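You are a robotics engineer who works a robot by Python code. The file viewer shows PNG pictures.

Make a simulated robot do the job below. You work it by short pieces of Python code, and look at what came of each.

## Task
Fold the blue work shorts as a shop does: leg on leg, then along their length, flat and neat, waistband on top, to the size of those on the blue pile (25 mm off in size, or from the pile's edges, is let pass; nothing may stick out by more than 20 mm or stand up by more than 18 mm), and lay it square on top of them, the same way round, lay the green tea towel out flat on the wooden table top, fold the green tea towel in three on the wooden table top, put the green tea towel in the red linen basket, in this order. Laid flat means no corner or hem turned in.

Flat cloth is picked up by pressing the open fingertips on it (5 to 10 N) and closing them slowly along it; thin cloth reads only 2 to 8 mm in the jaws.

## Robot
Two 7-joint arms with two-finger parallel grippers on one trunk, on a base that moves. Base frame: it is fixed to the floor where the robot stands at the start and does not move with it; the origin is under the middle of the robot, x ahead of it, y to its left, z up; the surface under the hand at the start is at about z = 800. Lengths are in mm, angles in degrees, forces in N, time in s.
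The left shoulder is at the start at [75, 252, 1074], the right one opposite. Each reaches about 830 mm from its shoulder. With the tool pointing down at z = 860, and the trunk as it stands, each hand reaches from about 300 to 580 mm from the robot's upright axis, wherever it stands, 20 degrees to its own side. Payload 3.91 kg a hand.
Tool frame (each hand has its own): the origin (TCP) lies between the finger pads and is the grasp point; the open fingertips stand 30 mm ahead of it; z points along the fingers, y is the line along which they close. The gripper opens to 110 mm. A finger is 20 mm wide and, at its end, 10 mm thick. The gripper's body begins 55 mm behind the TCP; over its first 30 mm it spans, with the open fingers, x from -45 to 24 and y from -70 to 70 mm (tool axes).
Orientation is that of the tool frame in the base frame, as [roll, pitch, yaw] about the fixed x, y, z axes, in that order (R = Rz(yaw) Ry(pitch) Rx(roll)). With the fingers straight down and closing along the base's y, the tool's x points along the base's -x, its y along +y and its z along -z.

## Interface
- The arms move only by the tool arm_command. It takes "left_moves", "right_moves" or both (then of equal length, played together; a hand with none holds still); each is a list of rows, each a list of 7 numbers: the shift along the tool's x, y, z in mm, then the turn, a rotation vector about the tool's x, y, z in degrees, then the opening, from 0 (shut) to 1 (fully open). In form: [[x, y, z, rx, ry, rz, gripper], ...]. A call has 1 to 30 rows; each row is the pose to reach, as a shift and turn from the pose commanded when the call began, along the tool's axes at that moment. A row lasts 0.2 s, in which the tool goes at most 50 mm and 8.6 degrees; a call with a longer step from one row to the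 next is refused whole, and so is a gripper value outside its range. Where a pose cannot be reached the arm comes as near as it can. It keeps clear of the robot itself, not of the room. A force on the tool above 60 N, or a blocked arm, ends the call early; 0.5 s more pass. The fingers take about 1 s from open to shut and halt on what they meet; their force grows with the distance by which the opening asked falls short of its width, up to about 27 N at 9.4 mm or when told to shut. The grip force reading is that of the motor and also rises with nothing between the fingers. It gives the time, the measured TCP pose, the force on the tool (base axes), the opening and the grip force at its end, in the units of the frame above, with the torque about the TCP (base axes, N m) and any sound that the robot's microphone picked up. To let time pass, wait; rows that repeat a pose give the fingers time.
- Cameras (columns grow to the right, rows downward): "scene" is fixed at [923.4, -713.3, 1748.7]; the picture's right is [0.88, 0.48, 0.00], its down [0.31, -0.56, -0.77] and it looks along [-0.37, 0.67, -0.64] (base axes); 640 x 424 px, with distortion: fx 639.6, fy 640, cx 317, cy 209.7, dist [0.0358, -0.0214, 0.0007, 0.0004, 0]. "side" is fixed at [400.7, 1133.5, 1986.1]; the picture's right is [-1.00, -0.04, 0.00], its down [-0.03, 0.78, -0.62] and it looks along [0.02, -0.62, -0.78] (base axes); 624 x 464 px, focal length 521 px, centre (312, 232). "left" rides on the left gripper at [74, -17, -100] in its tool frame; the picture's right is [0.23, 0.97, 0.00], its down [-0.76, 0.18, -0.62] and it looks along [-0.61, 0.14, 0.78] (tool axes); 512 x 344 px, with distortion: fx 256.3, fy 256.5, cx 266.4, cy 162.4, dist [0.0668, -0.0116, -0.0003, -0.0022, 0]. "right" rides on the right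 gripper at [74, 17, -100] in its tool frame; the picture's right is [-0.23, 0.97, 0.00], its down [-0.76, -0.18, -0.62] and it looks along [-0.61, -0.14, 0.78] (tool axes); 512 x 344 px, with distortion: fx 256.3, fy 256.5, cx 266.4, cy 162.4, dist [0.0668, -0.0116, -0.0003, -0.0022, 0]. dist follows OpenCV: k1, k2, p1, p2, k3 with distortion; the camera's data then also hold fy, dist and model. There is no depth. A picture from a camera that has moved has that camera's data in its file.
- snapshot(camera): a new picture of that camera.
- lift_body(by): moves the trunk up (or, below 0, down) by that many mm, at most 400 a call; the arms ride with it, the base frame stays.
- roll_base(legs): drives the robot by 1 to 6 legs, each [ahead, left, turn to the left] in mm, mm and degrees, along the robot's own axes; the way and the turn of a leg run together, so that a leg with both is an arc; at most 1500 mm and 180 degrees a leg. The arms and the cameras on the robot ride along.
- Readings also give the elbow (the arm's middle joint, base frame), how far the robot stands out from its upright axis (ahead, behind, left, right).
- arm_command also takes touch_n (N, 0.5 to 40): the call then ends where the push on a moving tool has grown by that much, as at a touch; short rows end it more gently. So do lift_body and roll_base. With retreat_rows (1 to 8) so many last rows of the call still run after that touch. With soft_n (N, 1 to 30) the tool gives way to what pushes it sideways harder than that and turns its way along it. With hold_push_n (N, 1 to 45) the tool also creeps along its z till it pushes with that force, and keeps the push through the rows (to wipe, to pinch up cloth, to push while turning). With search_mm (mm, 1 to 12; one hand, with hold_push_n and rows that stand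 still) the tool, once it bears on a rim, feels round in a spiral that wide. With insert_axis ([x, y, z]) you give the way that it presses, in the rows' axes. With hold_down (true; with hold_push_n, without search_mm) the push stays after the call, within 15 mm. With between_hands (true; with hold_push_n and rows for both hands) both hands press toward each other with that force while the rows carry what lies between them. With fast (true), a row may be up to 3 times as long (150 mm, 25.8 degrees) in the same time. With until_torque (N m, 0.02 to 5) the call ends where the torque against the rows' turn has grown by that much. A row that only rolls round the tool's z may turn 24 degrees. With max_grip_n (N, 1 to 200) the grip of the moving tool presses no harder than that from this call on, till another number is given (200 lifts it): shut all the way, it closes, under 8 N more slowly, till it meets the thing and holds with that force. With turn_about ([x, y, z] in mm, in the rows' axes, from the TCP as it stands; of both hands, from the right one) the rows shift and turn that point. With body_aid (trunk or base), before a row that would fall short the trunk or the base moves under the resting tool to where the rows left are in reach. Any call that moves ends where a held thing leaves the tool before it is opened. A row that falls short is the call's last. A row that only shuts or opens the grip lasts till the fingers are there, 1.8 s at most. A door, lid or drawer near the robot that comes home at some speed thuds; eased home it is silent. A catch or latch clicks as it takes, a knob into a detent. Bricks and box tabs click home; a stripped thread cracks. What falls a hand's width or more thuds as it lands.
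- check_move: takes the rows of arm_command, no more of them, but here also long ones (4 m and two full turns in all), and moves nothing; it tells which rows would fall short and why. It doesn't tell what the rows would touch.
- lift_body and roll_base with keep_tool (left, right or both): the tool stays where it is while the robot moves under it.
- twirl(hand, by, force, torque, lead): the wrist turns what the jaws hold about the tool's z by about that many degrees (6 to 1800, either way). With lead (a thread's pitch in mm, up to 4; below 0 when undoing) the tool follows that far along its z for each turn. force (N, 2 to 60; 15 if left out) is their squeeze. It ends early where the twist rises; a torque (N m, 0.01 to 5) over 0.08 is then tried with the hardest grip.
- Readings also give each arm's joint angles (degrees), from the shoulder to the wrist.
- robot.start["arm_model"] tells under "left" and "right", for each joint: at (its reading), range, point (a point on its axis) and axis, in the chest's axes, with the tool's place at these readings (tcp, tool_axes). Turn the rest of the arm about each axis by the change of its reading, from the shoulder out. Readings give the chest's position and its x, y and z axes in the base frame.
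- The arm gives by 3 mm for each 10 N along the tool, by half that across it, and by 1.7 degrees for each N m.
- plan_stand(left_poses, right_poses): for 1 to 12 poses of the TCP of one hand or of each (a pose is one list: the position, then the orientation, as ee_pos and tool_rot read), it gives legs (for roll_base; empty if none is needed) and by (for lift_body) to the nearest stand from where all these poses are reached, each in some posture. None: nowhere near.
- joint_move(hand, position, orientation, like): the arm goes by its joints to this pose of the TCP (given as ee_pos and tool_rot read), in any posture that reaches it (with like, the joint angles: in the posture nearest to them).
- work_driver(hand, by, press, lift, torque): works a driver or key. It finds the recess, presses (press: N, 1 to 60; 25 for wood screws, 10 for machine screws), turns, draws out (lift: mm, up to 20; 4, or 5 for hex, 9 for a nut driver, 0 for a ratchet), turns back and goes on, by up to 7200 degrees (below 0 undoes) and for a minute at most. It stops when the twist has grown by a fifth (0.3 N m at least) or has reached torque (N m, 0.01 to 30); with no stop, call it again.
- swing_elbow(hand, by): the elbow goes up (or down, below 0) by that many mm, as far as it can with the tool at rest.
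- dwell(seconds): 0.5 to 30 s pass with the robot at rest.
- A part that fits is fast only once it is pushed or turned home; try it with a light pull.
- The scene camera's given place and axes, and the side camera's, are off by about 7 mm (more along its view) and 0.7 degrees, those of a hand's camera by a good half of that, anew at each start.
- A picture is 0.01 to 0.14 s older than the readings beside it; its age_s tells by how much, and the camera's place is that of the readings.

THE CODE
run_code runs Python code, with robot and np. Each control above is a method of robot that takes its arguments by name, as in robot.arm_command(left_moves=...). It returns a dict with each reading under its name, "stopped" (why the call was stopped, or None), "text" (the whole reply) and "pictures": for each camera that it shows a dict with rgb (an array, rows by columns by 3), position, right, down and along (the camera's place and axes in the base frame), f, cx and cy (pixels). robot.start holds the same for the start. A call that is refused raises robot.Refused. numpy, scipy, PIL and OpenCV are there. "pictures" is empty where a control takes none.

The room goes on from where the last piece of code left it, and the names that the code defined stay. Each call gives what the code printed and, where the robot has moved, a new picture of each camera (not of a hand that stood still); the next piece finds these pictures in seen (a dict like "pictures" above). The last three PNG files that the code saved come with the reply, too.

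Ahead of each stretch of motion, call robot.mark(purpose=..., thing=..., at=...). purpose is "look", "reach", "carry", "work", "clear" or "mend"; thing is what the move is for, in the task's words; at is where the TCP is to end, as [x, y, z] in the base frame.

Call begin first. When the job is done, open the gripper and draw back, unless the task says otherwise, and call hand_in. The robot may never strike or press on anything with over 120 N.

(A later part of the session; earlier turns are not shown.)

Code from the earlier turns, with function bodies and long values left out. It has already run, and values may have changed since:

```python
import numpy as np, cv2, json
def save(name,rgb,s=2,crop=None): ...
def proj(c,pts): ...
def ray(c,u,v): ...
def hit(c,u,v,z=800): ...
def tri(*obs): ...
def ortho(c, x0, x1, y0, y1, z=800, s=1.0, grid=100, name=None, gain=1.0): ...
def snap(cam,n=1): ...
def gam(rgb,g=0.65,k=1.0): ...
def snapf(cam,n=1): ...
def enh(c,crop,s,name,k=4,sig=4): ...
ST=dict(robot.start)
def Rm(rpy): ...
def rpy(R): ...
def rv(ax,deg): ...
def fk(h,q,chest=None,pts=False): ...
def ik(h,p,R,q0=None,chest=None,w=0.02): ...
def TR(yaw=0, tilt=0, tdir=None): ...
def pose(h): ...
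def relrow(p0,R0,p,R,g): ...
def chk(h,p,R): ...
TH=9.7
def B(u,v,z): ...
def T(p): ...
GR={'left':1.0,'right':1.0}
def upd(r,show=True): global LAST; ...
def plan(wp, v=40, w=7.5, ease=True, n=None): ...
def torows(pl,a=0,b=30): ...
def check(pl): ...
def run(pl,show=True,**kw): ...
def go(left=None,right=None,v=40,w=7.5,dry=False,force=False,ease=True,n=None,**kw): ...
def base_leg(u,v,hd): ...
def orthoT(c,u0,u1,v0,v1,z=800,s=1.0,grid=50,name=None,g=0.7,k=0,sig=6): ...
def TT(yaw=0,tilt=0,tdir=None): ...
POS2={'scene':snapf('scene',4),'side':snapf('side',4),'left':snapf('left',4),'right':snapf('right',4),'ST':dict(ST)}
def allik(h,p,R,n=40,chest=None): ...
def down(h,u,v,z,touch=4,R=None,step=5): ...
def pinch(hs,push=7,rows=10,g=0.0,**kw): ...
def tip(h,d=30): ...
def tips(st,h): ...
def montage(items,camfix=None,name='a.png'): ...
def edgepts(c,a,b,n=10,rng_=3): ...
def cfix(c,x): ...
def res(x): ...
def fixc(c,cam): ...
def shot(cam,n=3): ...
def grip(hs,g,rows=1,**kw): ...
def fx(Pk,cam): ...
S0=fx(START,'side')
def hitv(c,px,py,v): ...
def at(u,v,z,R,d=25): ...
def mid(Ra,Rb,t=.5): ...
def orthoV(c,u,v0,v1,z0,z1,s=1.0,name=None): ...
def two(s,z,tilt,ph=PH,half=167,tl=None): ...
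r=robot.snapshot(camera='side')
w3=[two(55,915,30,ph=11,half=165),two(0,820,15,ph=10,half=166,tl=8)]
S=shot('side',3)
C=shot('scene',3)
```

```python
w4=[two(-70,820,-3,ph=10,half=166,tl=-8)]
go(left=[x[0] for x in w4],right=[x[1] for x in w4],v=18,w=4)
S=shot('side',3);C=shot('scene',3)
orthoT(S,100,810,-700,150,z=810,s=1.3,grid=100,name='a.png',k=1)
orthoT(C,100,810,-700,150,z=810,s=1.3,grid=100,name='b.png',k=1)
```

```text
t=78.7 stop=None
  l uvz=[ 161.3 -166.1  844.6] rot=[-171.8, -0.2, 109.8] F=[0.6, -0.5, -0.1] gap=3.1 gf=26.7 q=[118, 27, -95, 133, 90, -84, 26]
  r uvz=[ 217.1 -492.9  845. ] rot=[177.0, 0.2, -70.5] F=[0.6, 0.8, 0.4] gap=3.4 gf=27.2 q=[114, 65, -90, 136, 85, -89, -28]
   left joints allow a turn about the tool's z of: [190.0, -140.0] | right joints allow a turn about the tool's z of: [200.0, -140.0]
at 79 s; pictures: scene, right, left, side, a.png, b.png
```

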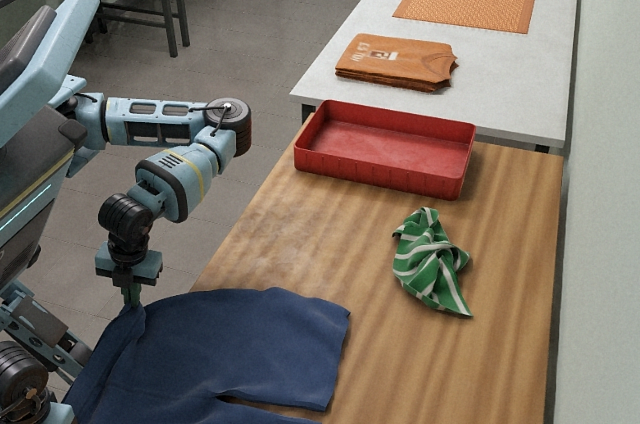

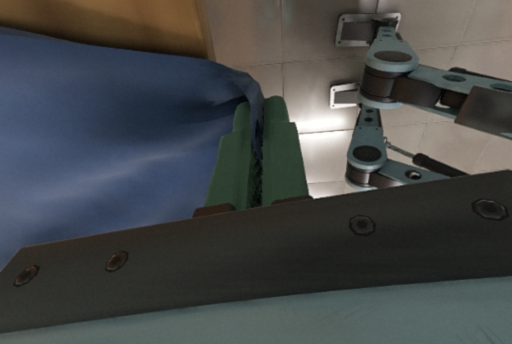

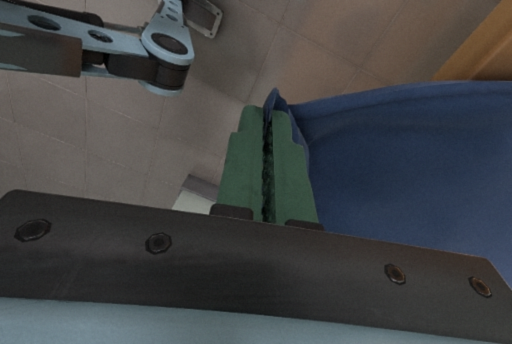

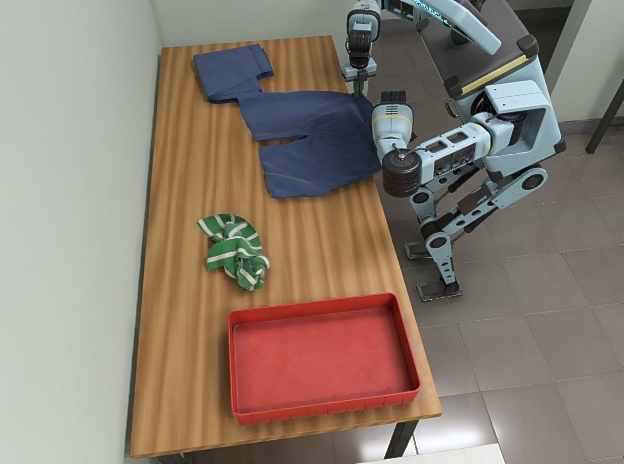

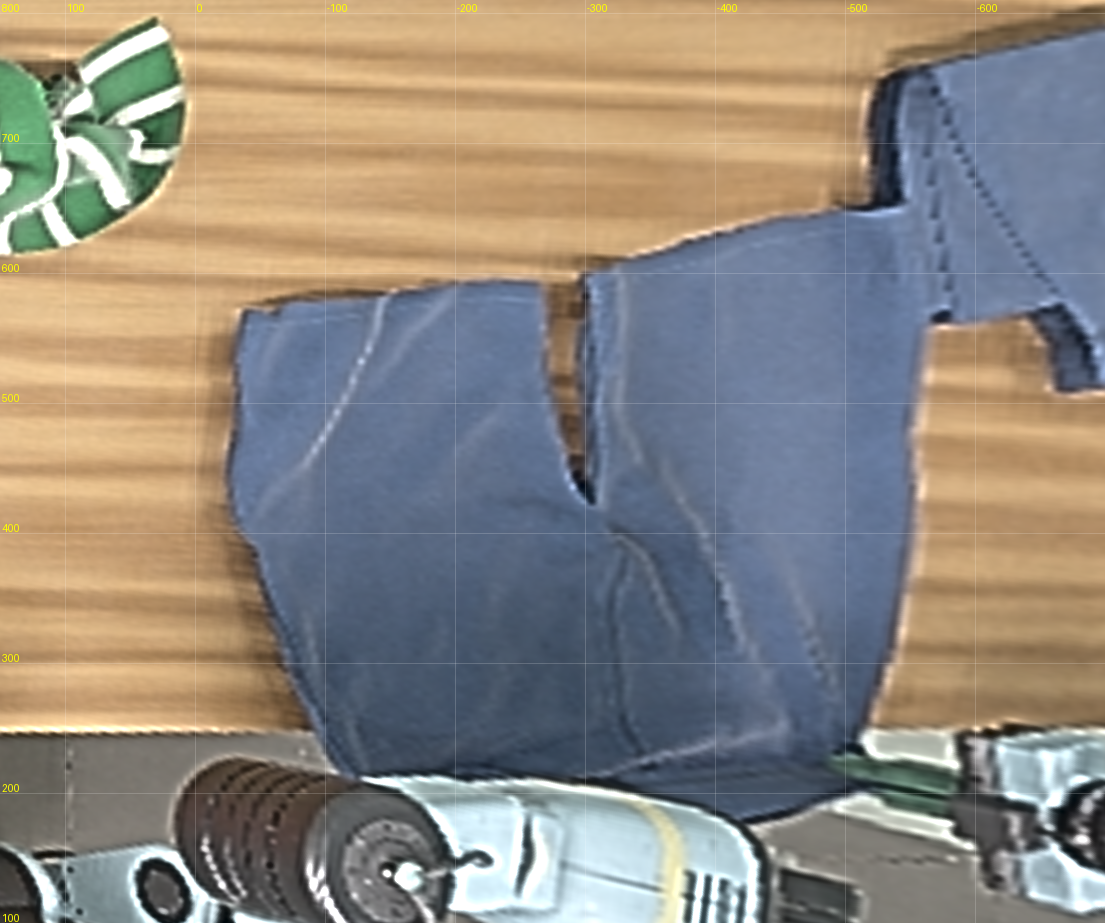

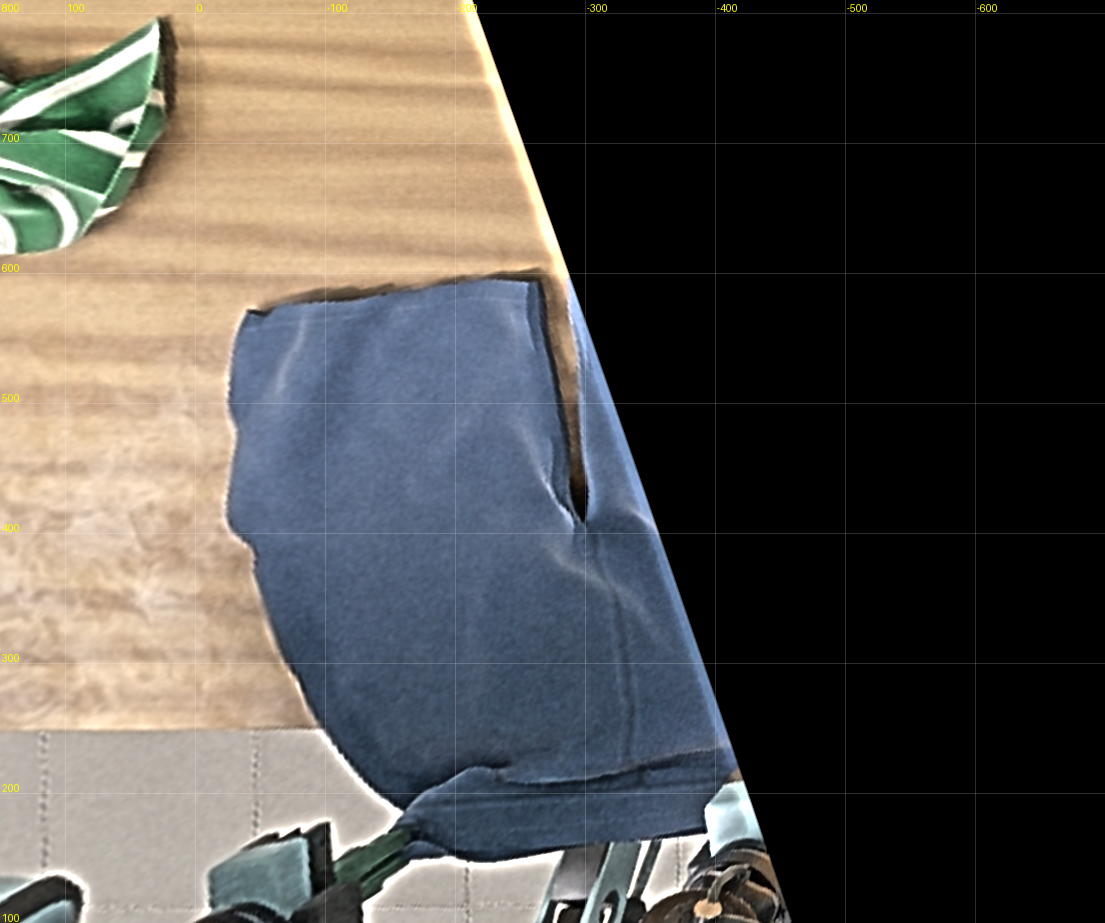

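```python
FLAT={'side':S,'scene':C,'ST':dict(ST)}
LG=T(tip('left',25));RG=T(tip('right',25));print(LG,RG)
robot.mark(purpose='clear',thing='blue work shorts',at=B(165,-166,900).tolist())
grip('left',0.35)
robot.mark(purpose='reach',thing='blue work shorts',at=B(600,-480,900).tolist())
go(left=[(B(170,-160,920),TT(-70,0,0),0.45),(B(400,-130,1000),TT(-15,20,-15),0.5)])
S=shot('side',3);C=shot('scene',3)
orthoT(S,100,810,-700,150,z=810,s=1.3,grid=100,name='a.png',k=1)
```

```text
[ 157.8021353  -166.59631117  819.85574498] [ 215.74751227 -493.05474128  820.03441373]
t=79.6 stop=None
  l uvz=[ 161.6 -166.   843.6] rot=[-171.8, -0.2, 109.8] F=[-0.3, 0.1, 0.1] gap=38.1 gf=0.0 q=[118, 27, -96, 132, 90, -84, 26]
  r uvz=[ 217.  -493.   844.9] rot=[177.1, 0.2, -70.5] F=[0.6, 0.6, -0.2] gap=3.4 gf=26.8 q=[114, 65, -90, 136, 85, -89, -28]
   left joints allow a turn about the tool's z of: [190.0, -140.0]
t=82.6 stop=None
  l uvz=[ 400.7 -130.3  999.6] rot=[180.0, 19.9, 174.3] F=[-0.2, 0.6, -0.2] gap=55.2 gf=0.1 q=[133, 32, -87, 105, 85, -86, 58]
  r uvz=[ 217.1 -492.8  845. ] rot=[177.1, 0.2, -70.4] F=[-0.1, 0.8, 0.3] gap=3.4 gf=26.8 q=[114, 65, -90, 136, 85, -89, -28]
   left joints allow a turn about the tool's z of: [230.0, -110.0]
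at 84 s; pictures: scene, left, side, a.png
```

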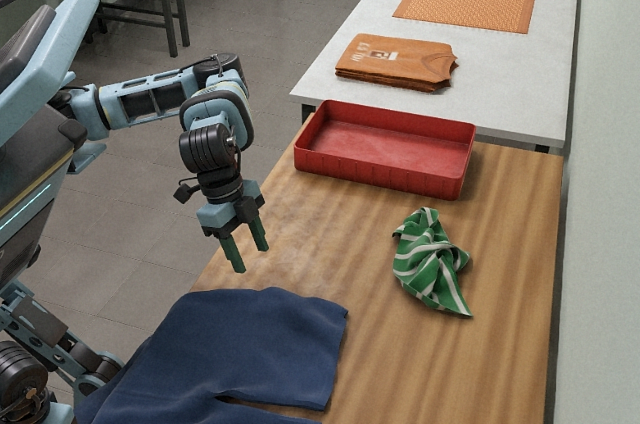

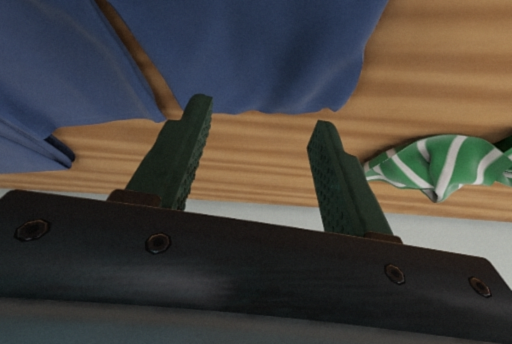

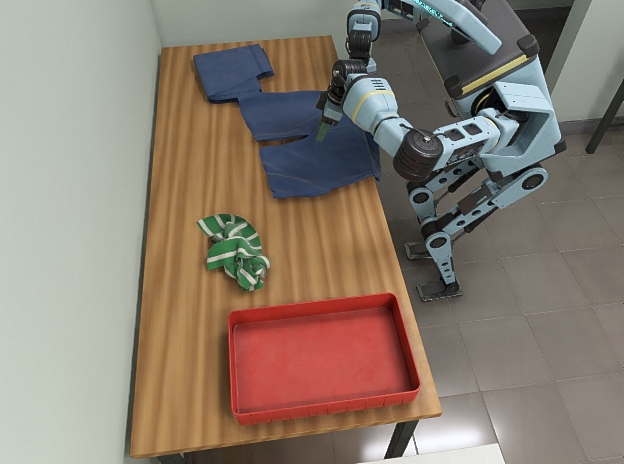

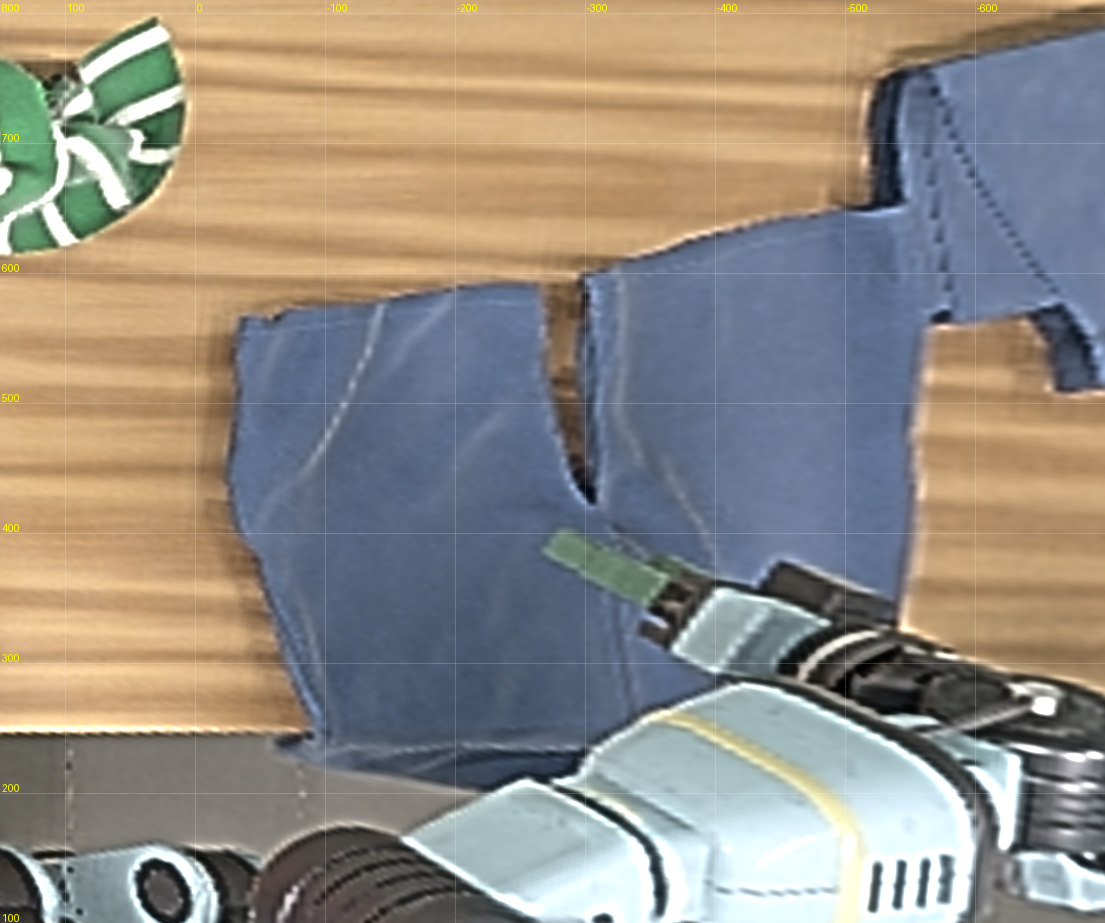

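```python
LEFTFLAT={'side':S,'scene':C,'left':shot('left',4),'ST':dict(ST)}
def where():
    x,y,h=ST['robot x, y, heading'];p=T([x,y,0]);print('robot uv',p[:2].round(0),'hd',round(h-TH,1),'chest',T(ST['chest position']).round(0),'elbows',T(ST['left_elbow']).round(0),T(ST['right_elbow']).round(0),ST['trunk travel left (down, up)'])
upd(robot.roll_base(legs=[base_leg(-120,-410,-8)],keep_tool='right'));where()
Rl=TT(-5,25,-5)
go(left=[(at(590,-480,900,Rl,30),Rl,0.5)])
Ll=shot('left',5)
orthoT(Ll,480,740,-660,-340,z=815,s=3,grid=20,name='a.png',k=2)
```

```text
t=87.7 stop=None
  l uvz=[ 416.2 -381.7  999.5] rot=[-180.0, 20.0, 166.5] F=[0.4, 0.4, -1.0] gap=55.2 gf=0.1 q=[134, 32, -87, 106, 85, -86, 59]
  r uvz=[ 217.4 -492.5  844.1] rot=[177.1, 0.2, -70.5] F=[0.4, 0.1, 0.0] gap=3.4 gf=27.2 q=[114, 20, -90, 121, 85, -91, -7]
robot uv [-131. -404.] hd -8.2 chest [ -75. -416. 1085.] elbows [ 286.  -59. 1138.] [ 209. -800. 1031.] [-338.0, 177.0]
t=89.8 stop=None
  l uvz=[ 577.1 -478.4  927.6] rot=[179.8, 25.1, -175.4] F=[0.3, 0.7, -0.7] gap=55.2 gf=0.0 q=[125, 3, -92, 52, 74, -76, 54]
  r uvz=[ 217.3 -492.1  844.2] rot=[177.1, 0.2, -70.4] F=[0.0, 0.4, 0.1] gap=3.4 gf=27.1 q=[114, 20, -90, 121, 86, -92, -7]
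   left joints allow a turn about the tool's z of: [220.0, -120.0]
at 90 s; pictures: scene, left, side, a.png
```

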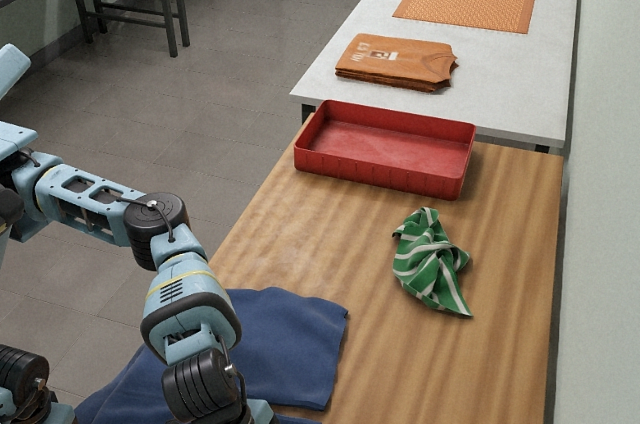

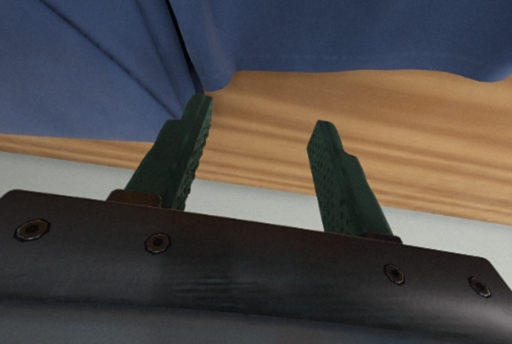

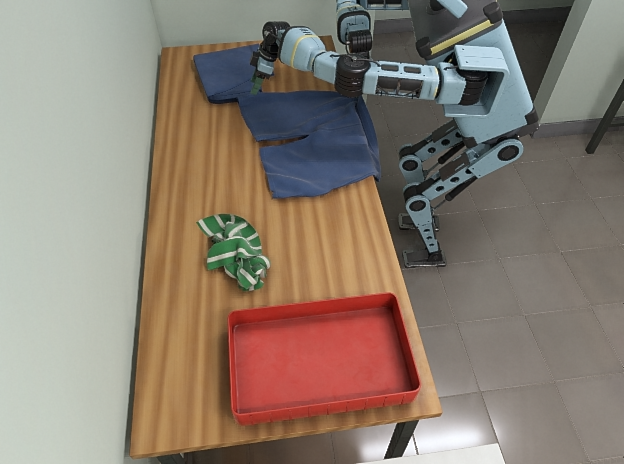

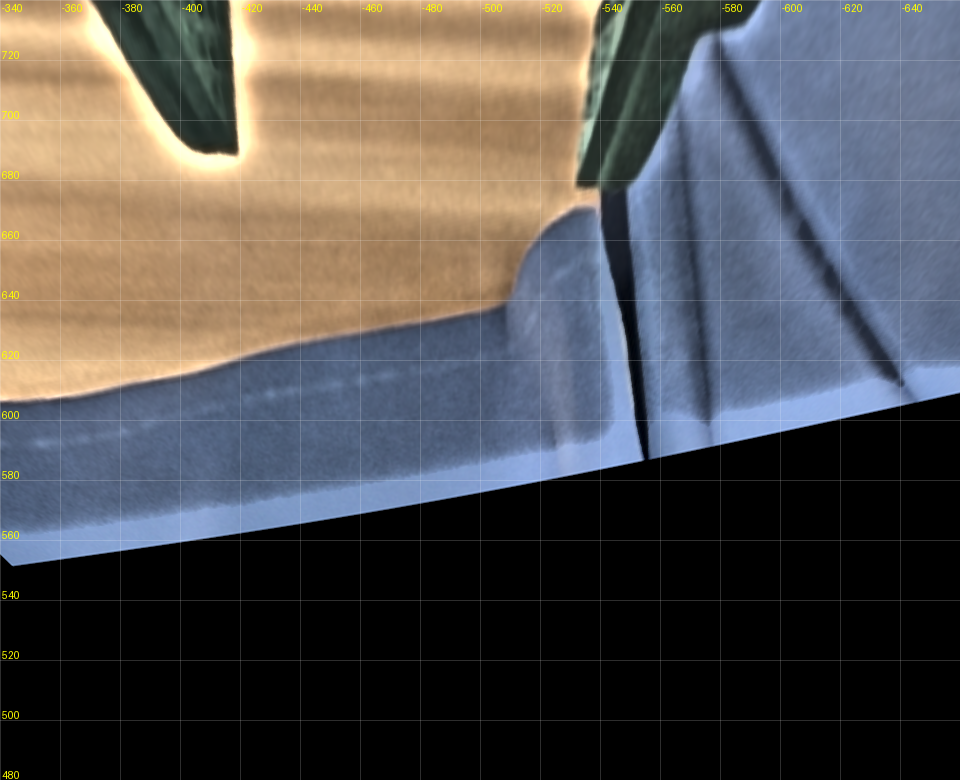

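```python
PILE1={'left':Ll,'ST':dict(ST)}
S=shot('side',6)
enh(Ll,(0,0,300,170),4,'a.png',k=2,sig=5)
enh(POS2['right'],(0,85,215,220),5,'b.png',k=2,sig=5)
enh(LEFTFLAT['left'],(0,90,180,185),6,'c.png',k=2,sig=5)
```

```text
at 90 s; pictures: a.png, b.png, c.png
```

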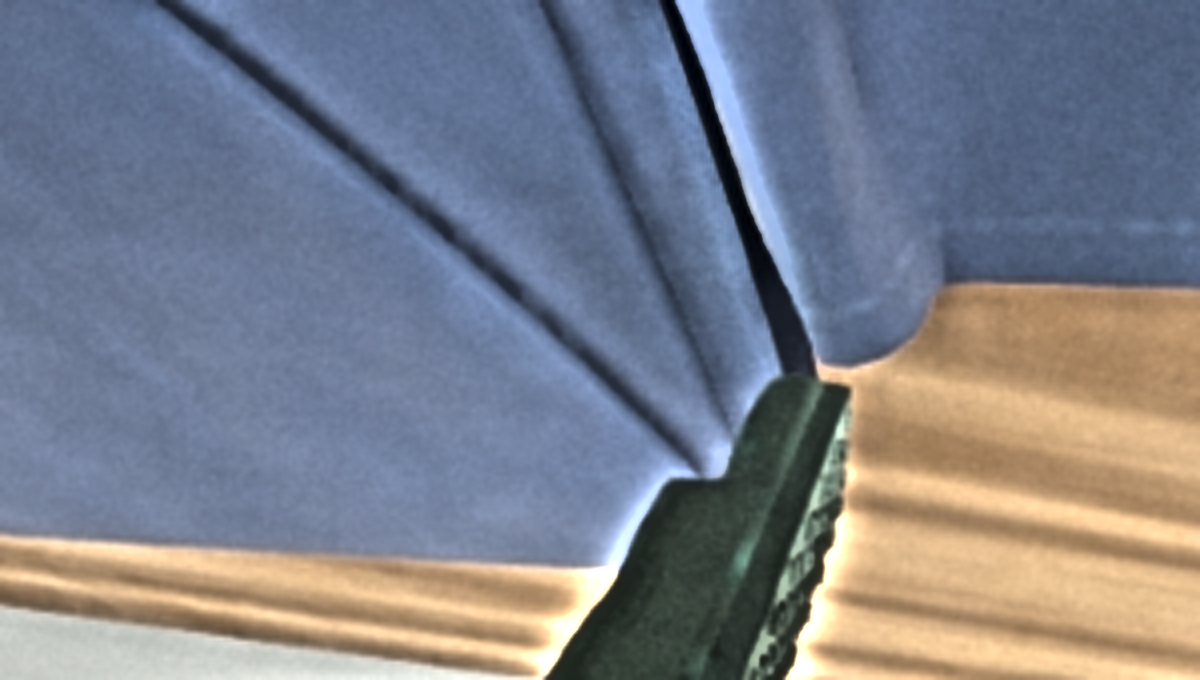

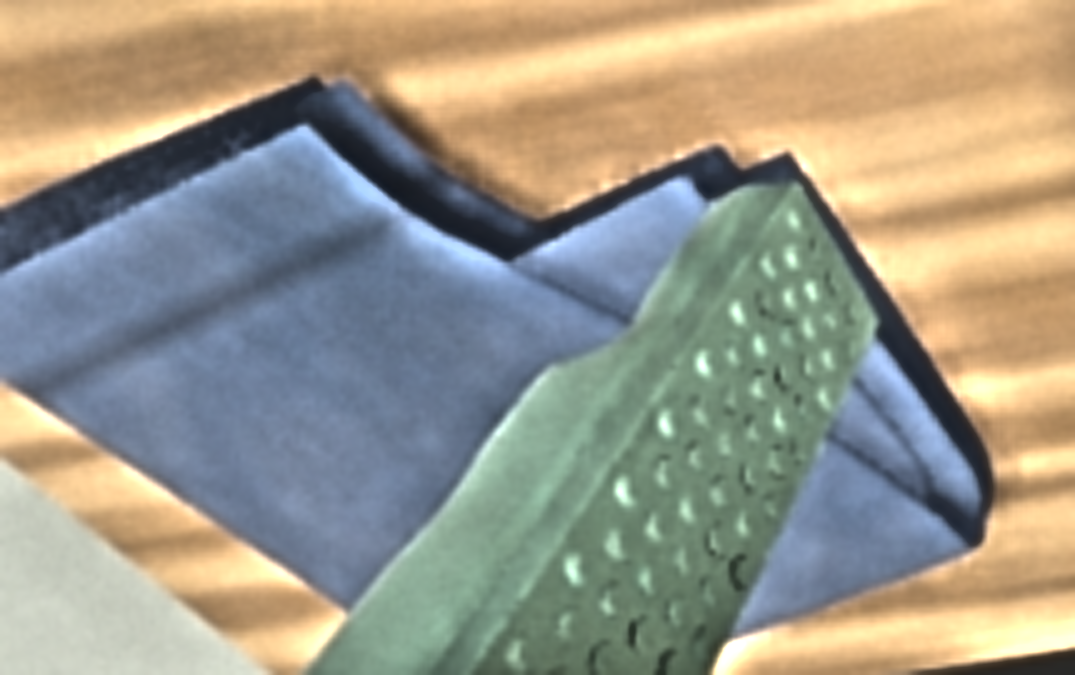

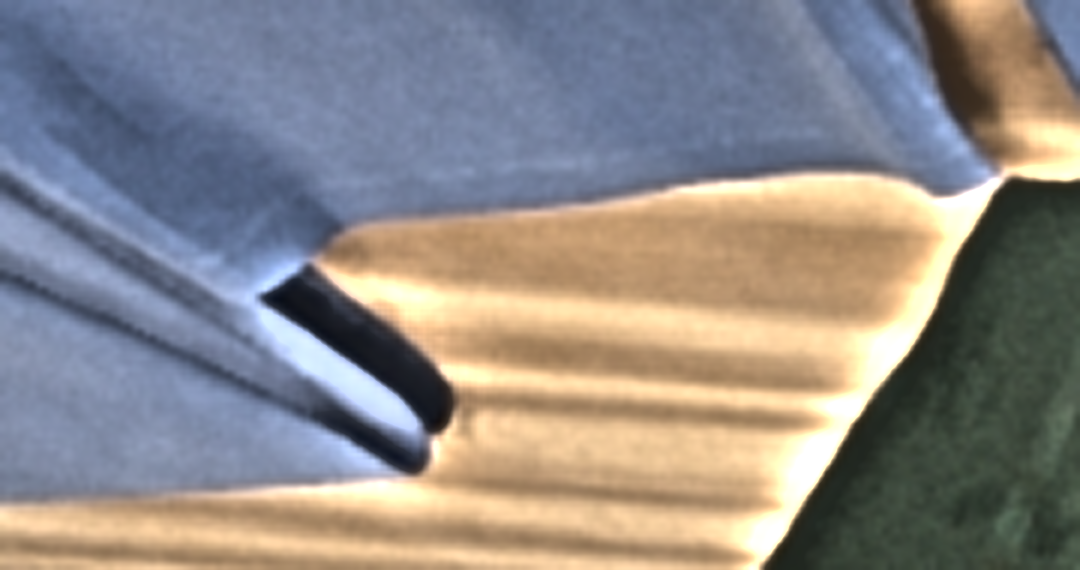

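```python
def trT(*o):
    p,e=tri(*o);return T(p).round(1),e
print('pile far-left',trT((POS2['right'],196,194),(LEFTFLAT['left'],70,169.2),(S0,208.3,96.7)))
print('pile waist-left',trT((POS2['right'],60.6,110),(S0,272,71.3)))
print('pile waist-left bottom',trT((POS2['right'],68,101),(S0,180+845/9,30+410/9)))
print('pile seam right',trT((POS2['right'],8,163),(S0,180+625/9,30+140/9)))
print('hem corner',trT((Ll,208.7,91.2),(LEFTFLAT['left'],40,140.8)))
print('kink',trT((Ll,236.2,70.7),(LEFTFLAT['left'],57.5,128)))
print('cam',T(Ll['position']))
for z in (805,820,830,840): print(z,[T(hit(Ll,x/4,y/4,z))[:2].round(0) for x,y in((665,0),(780,370),(680,0),(820,360),(540,0),(730,425),(160,0),(700,470),(0,537),(610,567))])
```

```text
pile far-left (array([ 748.8, -548.6,  823.7]), [8.1, 12.6, 5.2])
pile waist-left (array([ 512. , -702.7,  800.9]), [0.8, 0.8])
pile waist-left bottom (array([ 505.1, -692.6,  786.6]), [1.0, 1.0])
pile seam right (array([ 587.1, -865. ,  817.7]), [0.2, 0.2])
hem corner (array([ 638.3, -528.1,  837.3]), [4.0, 4.0])
kink (array([ 634.8, -508.7,  812.4]), [4.5, 4.5])
cam [ 467.30035662 -485.37431607  986.8       ]
805 [array([ 594., -560.]), array([ 688., -553.]), array([ 593., -557.]), array([ 682., -542.]), array([ 599., -583.]), array([ 716., -570.]), array([ 614., -655.]), array([ 741., -584.]), array([ 857., -858.]), array([ 812., -630.])]
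820 [array([ 584., -554.]), array([ 670., -547.]), array([ 583., -551.]), array([ 664., -537.]), array([ 588., -575.]), array([ 695., -563.]), array([ 602., -641.]), array([ 718., -576.]), array([ 825., -827.]), array([ 784., -618.])]
830 [array([ 577., -550.]), array([ 658., -543.]), array([ 576., -547.]), array([ 652., -534.]), array([ 581., -569.]), array([ 682., -559.]), array([ 594., -631.]), array([ 703., -570.]), array([ 803., -806.]), array([ 765., -610.])]
840 [array([ 570., -546.]), array([ 646., -540.]), array([ 569., -543.]), array([ 641., -531.]), array([ 573., -564.]), array([ 668., -554.]), array([ 586., -622.]), array([ 688., -565.]), array([ 782., -786.]), array([ 746., -602.])]
at 90 s; pictures: none, as the robot has not moved
```

```python
for tl,td in((20,-20),(25,-25),(30,-15),(35,-10),(30,0),(35,5)):
    Rl=TT(5,tl,td);print(tl,td,end=' ');go(left=[(at(617,-526,826,Rl,30),Rl,0.45)],dry=True)
```

```text
20 -20 rows 4 CHECK: left hand would fall short: row 3, 4 (row 3: the arm is stretched; short by 15.0 mm and 2.0 degrees; no clear posture reaches the last pose from here; it does with the base 100.0 mm ahead and 0.0 to the left; it does with the tool turned by [-15.0, -26.0, -3.0] degrees about the base axes; with body_aid the robot looks for a place from which the rows are in reach)
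25 -25 rows 4 CHECK: every row is in reach
30 -15 rows 4 CHECK: every row is in reach
35 -10 rows 4 CHECK: every row is in reach
30 0 rows 4 CHECK: every row is in reach
35 5 rows 4 CHECK: every row is in reach
at 90 s; pictures: scene, side
```

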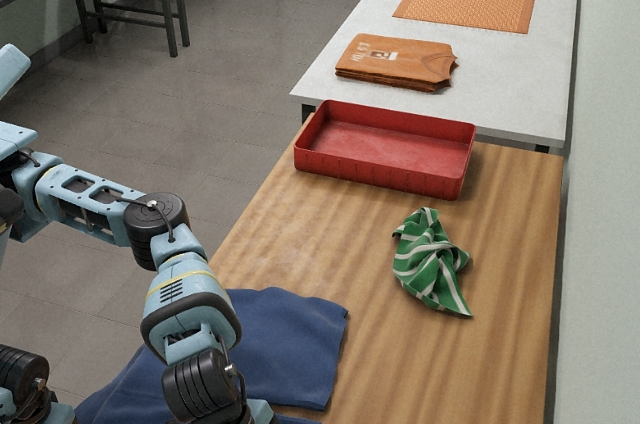

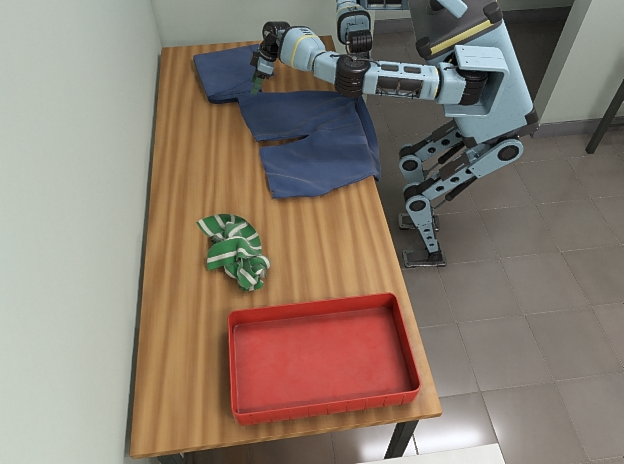

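```python
Rl=TT(6,26,-20)
robot.mark(purpose='reach',thing='blue work shorts',at=at(617,-526,822,Rl,30).tolist())
go(left=[(at(615,-524,846,Rl,30),Rl,0.45)],v=25)
q=T(at(617,-526,808,Rl,30));down('left',*q,touch=2.5,step=4)
print(T(tip('left')))
Ll=shot('left',4);enh(Ll,(120,0,400,220),4,'a.png',k=1.5,sig=5)
```

```text
t=91.7 stop=None
  l uvz=[ 602.2 -520.1  873. ] rot=[-167.7, 23.1, -161.7] F=[0.3, 0.5, -0.7] gap=49.0 gf=0.0 q=[118, -8, -87, 29, 74, -65, 54]
  r uvz=[ 217.3 -492.3  844.1] rot=[177.1, 0.2, -70.4] F=[-0.1, 0.3, 0.2] gap=3.4 gf=26.8 q=[114, 20, -90, 121, 86, -92, -7]
   left joints allow a turn about the tool's z of: [220.0, -120.0]
t=93.4 stop=stopped in row 5 (left hand): the force on the tool changed by as much as was asked; the commanded pose now lies on the row's line, as far along as the tool got
  l uvz=[ 603.8 -520.3  859. ] rot=[-167.6, 23.1, -161.7] F=[0.1, 1.2, -0.8] gap=49.0 gf=0.0 q=[117, -10, -87, 26, 73, -64, 53]
  r uvz=[ 217.2 -492.3  844.1] rot=[177.1, 0.2, -70.5] F=[0.1, 0.1, 0.5] gap=3.4 gf=27.2 q=[114, 20, -90, 121, 86, -92, -7]
   left joints allow a turn about the tool's z of: [220.0, -120.0] | stopped in row 5 (left hand): the force on the tool changed by as much as was asked; the commanded pose now lies on the row's line, as far along as the tool got
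[ 616.10195244 -524.9178822   832.04907528]
at 93 s; pictures: scene, left, side, a.png
```

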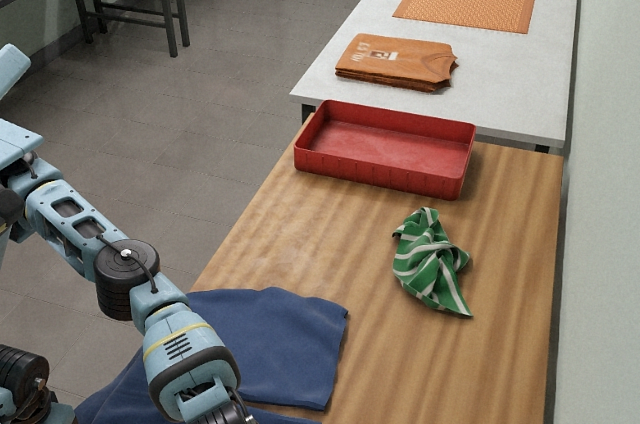

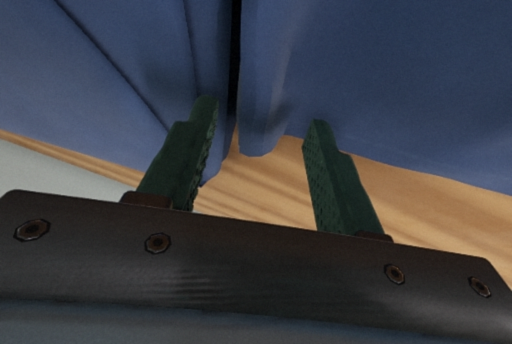

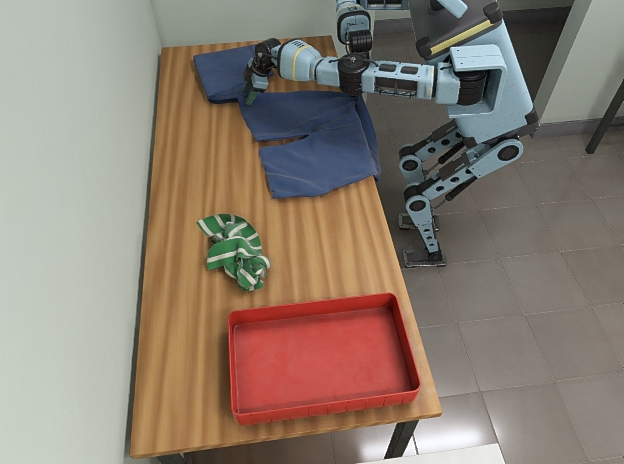

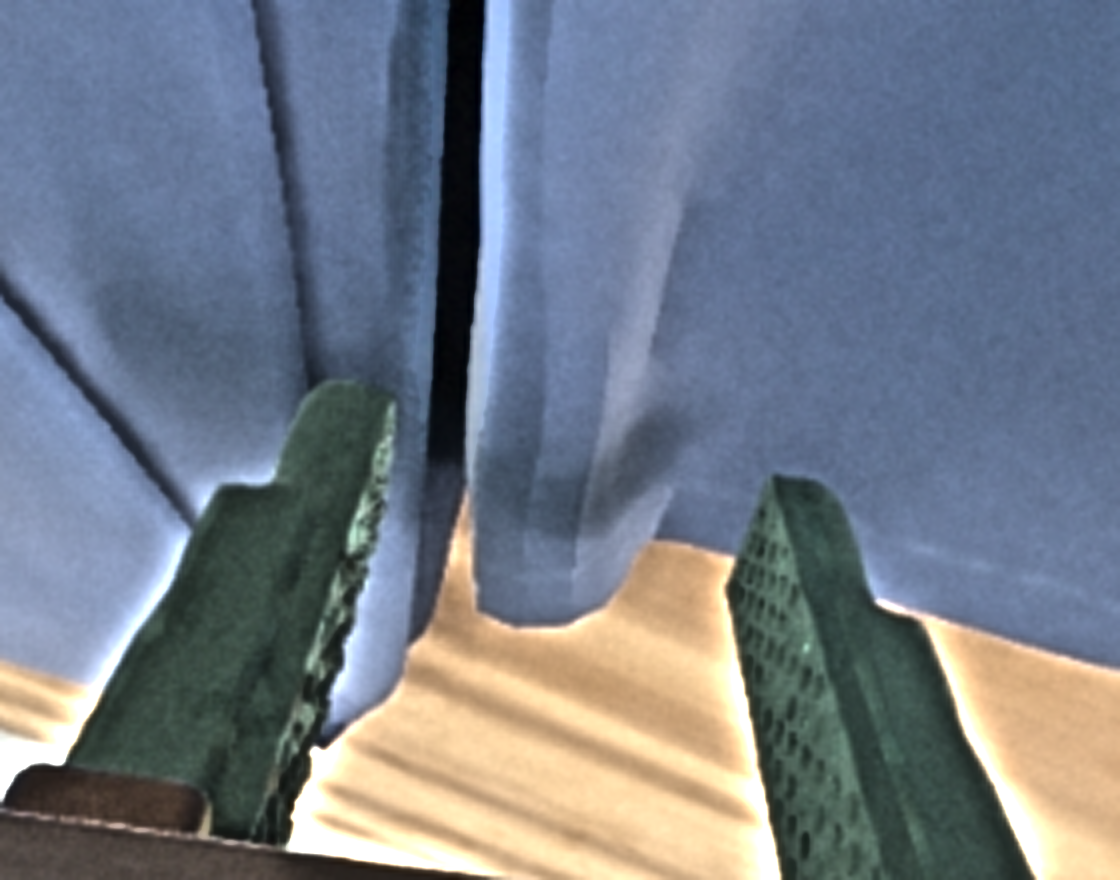

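```python
robot.mark(purpose='mend',thing='blue work shorts',at=at(600,-410,810,Rl,30).tolist())
Rs=TT(6,24,-4)
go(left=[(at(610,-505,850,Rl,30),Rl,None),(at(603,-462,824,Rs,30),Rs,None)],v=25)
q=T(at(603,-462,798,Rs,30));down('left',*q,touch=4,step=4);print(T(tip('left')))
p0,R0=pose('left');d=R0.T@B(-4,55,0)
r=robot.arm_command(left_moves=[list(map(float,np.r_[d*t,0,0,0,GR['left']])) for t in(0.1,.3,.55,.8,.95,1)]);upd(r)
print(T(tip('left')))
```

```text
t=94.9 stop=None
  l uvz=[ 590.8 -461.6  851.5] rot=[-175.7, 23.5, -163.5] F=[-0.1, 1.0, -0.9] gap=49.0 gf=0.0 q=[117, 3, -90, 47, 68, -71, 62]
  r uvz=[ 217.3 -492.6  844.1] rot=[177.1, 0.2, -70.5] F=[0.3, 0.4, 0.5] gap=3.4 gf=26.8 q=[114, 20, -90, 121, 86, -92, -7]
   left joints allow a turn about the tool's z of: [230.0, -110.0]
t=96.9 stop=stopped in row 7 (left hand): the force on the tool changed by as much as was asked; the commanded pose now lies on the row's line, as far along as the tool got
  l uvz=[ 590.4 -461.3  836.9] rot=[-175.7, 23.6, -163.6] F=[0.1, 0.8, 0.4] gap=49.0 gf=0.0 q=[116, 2, -90, 47, 67, -70, 62]
  r uvz=[ 217.2 -492.3  844.1] rot=[177.1, 0.2, -70.5] F=[0.3, 0.8, 0.3] gap=3.4 gf=27.0 q=[114, 20, -90, 121, 86, -92, -7]
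   left joints allow a turn about the tool's z of: [230.0, -110.0] | stopped in row 7 (left hand): the force on the tool changed by as much as was asked; the commanded pose now lies on the row's line, as far along as the tool got
[ 602.57845591 -462.11098993  809.48650127]
t=98.4 stop=None
  l uvz=[ 586.2 -405.7  836.8] rot=[-175.6, 23.4, -163.5] F=[0.3, 0.2, -0.5] gap=49.0 gf=0.1 q=[115, 14, -89, 60, 66, -72, 65]
  r uvz=[ 217.3 -492.5  844.1] rot=[177.2, 0.2, -70.5] F=[0.3, 0.8, 0.6] gap=3.4 gf=26.9 q=[114, 20, -90, 121, 86, -92, -7]
   left joints allow a turn about the tool's z of: [240.0, -110.0]
[ 598.29770159 -406.55197322  809.34850674]
at 99 s; pictures: scene, left, side
```

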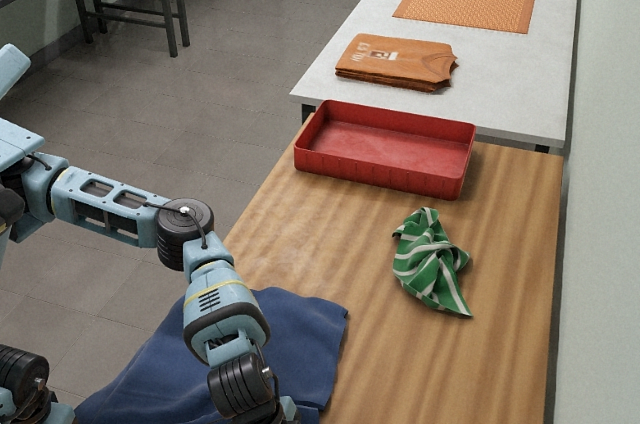

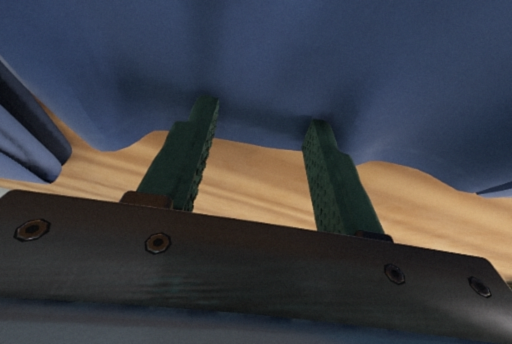

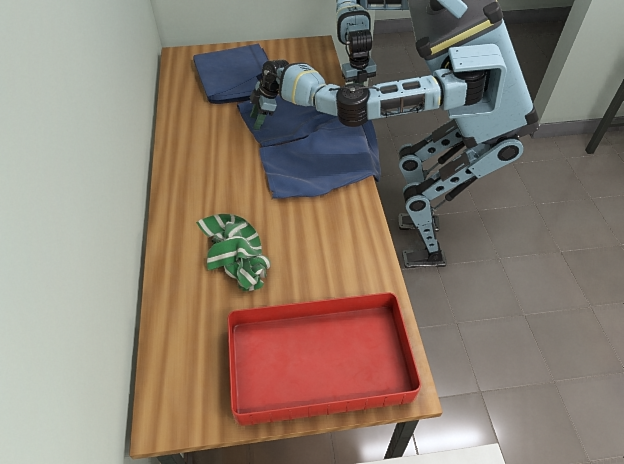

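```python
Rl=TT(3,24,-12)
robot.mark(purpose='reach',thing='blue work shorts',at=at(612,-480,810,Rl,30).tolist())
go(left=[(at(600,-412,838,Rs,30),Rs,None),(at(604,-470,850,Rl,30),Rl,None)],v=25)
Ll=shot('left',4);enh(Ll,(80,0,400,220),3,'a.png',k=1.5,sig=5)
orthoT(Ll,540,700,-580,-360,z=807,s=4,grid=20,name='b.png',k=2)
S=shot('side',3);orthoT(S,100,810,-700,150,z=810,s=1.2,grid=100,name='c.png',k=1)
```

```text
t=100.0 stop=None
  l uvz=[ 592.  -468.5  877. ] rot=[-173.6, 23.3, -165.9] F=[0.4, 0.7, -0.8] gap=49.0 gf=0.0 q=[118, 3, -87, 48, 69, -72, 58]
  r uvz=[ 217.3 -492.2  844.1] rot=[177.1, 0.2, -70.4] F=[0.2, 0.8, 0.2] gap=3.4 gf=27.1 q=[114, 20, -90, 121, 86, -92, -7]
   left joints allow a turn about the tool's z of: [230.0, -120.0]
at 100 s; pictures: scene, left, side, a.png, b.png, c.png
```

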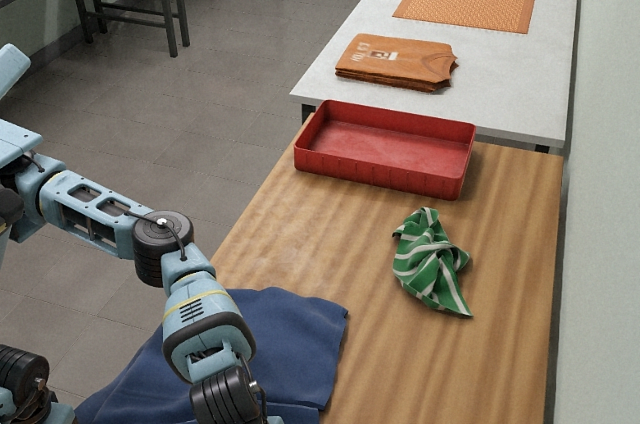

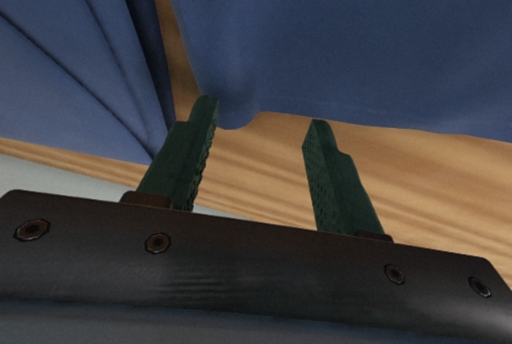

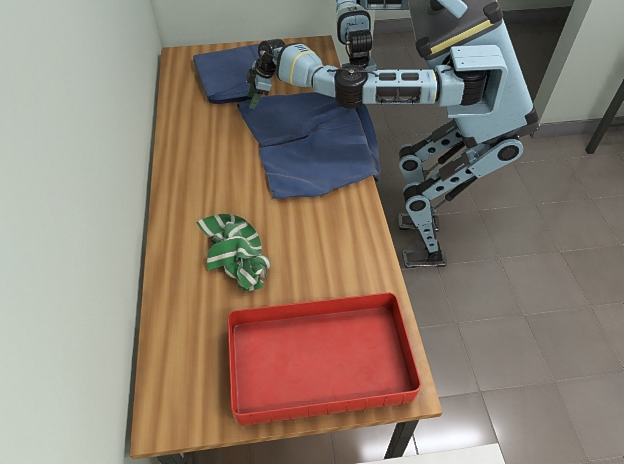

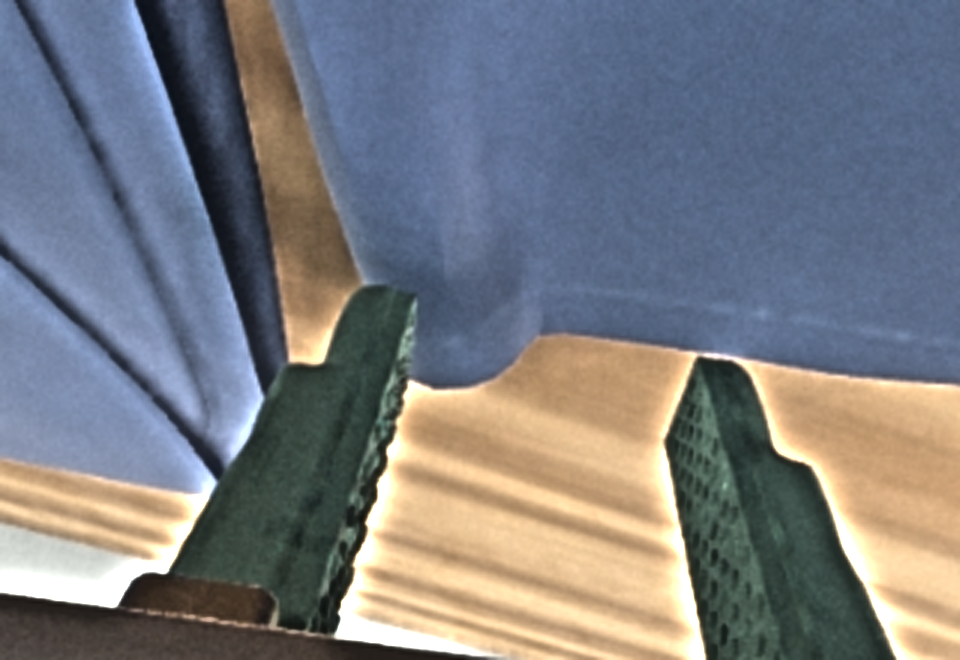

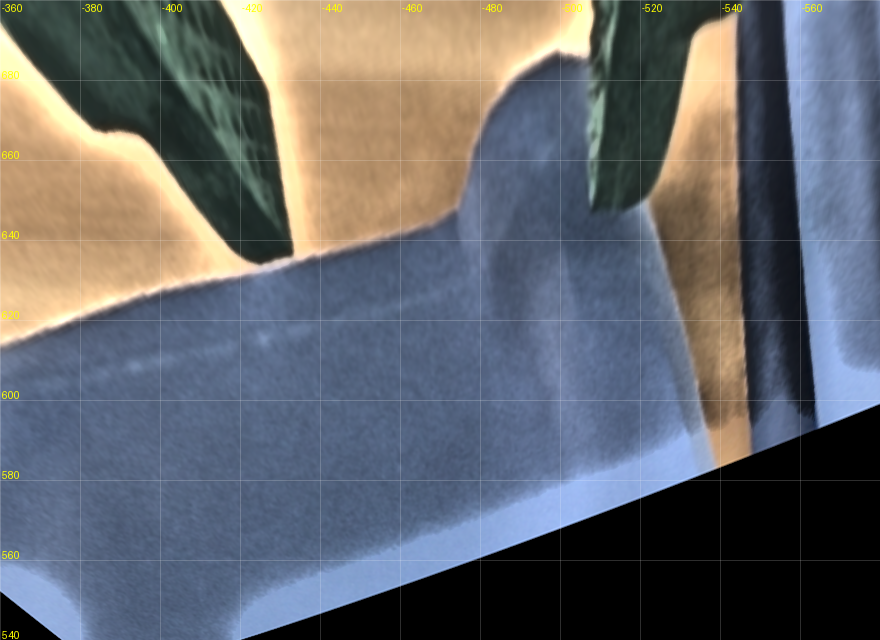

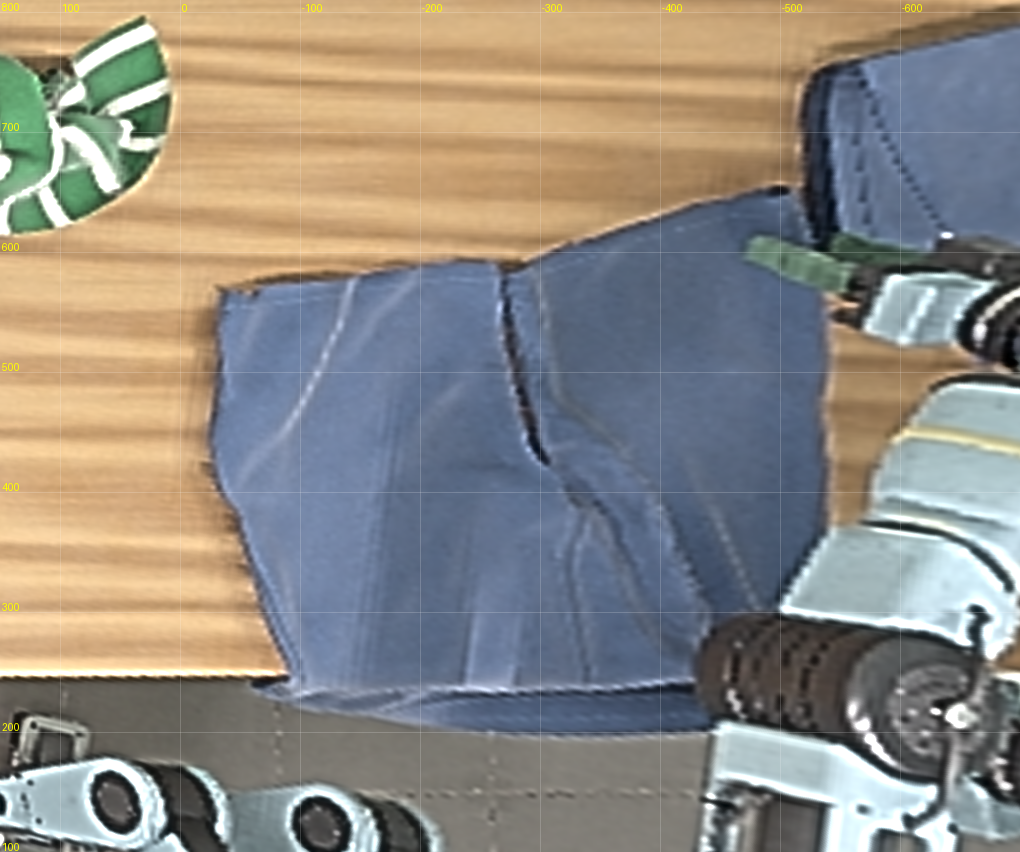

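```python
Rl=TT(8,25,-8)
go(left=[(at(622,-497,836,Rl,30),Rl,0.48)],v=20)
q=T(at(622,-497,800,Rl,30));down('left',*q,touch=4,step=4);print(T(tip('left')))
Ll=shot('left',2);enh(Ll,(120,0,400,220),3,'a.png',k=1.5,sig=5)
```

```text
t=101.3 stop=None
  l uvz=[ 609.3 -495.2  862.9] rot=[-172.9, 23.8, -160.7] F=[-0.2, 0.8, -1.1] gap=52.1 gf=0.0 q=[117, -9, -86, 25, 69, -68, 54]
  r uvz=[ 217.3 -492.5  844.1] rot=[177.2, 0.2, -70.4] F=[0.2, 0.9, 0.5] gap=3.4 gf=26.8 q=[114, 20, -90, 121, 86, -92, -7]
   left joints allow a turn about the tool's z of: [220.0, -120.0]
t=103.6 stop=stopped in row 8 (left hand): the force on the tool changed by as much as was asked; the commanded pose now lies on the row's line, as far along as the tool got
  l uvz=[ 609.9 -494.8  839.8] rot=[-172.9, 23.9, -160.8] F=[0.7, 0.5, 0.2] gap=52.1 gf=0.0 q=[115, -11, -86, 22, 68, -66, 53]
  r uvz=[ 217.1 -492.3  844.1] rot=[177.1, 0.2, -70.5] F=[-0.3, 0.8, 0.3] gap=3.4 gf=27.1 q=[114, 20, -90, 121, 86, -92, -7]
   left joints allow a turn about the tool's z of: [220.0, -120.0] | stopped in row 8 (left hand): the force on the tool changed by as much as was asked; the commanded pose now lies on the row's line, as far along as the tool got
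[ 622.4518257  -496.51020845  812.58269803]
at 104 s; pictures: scene, left, side, a.png
```

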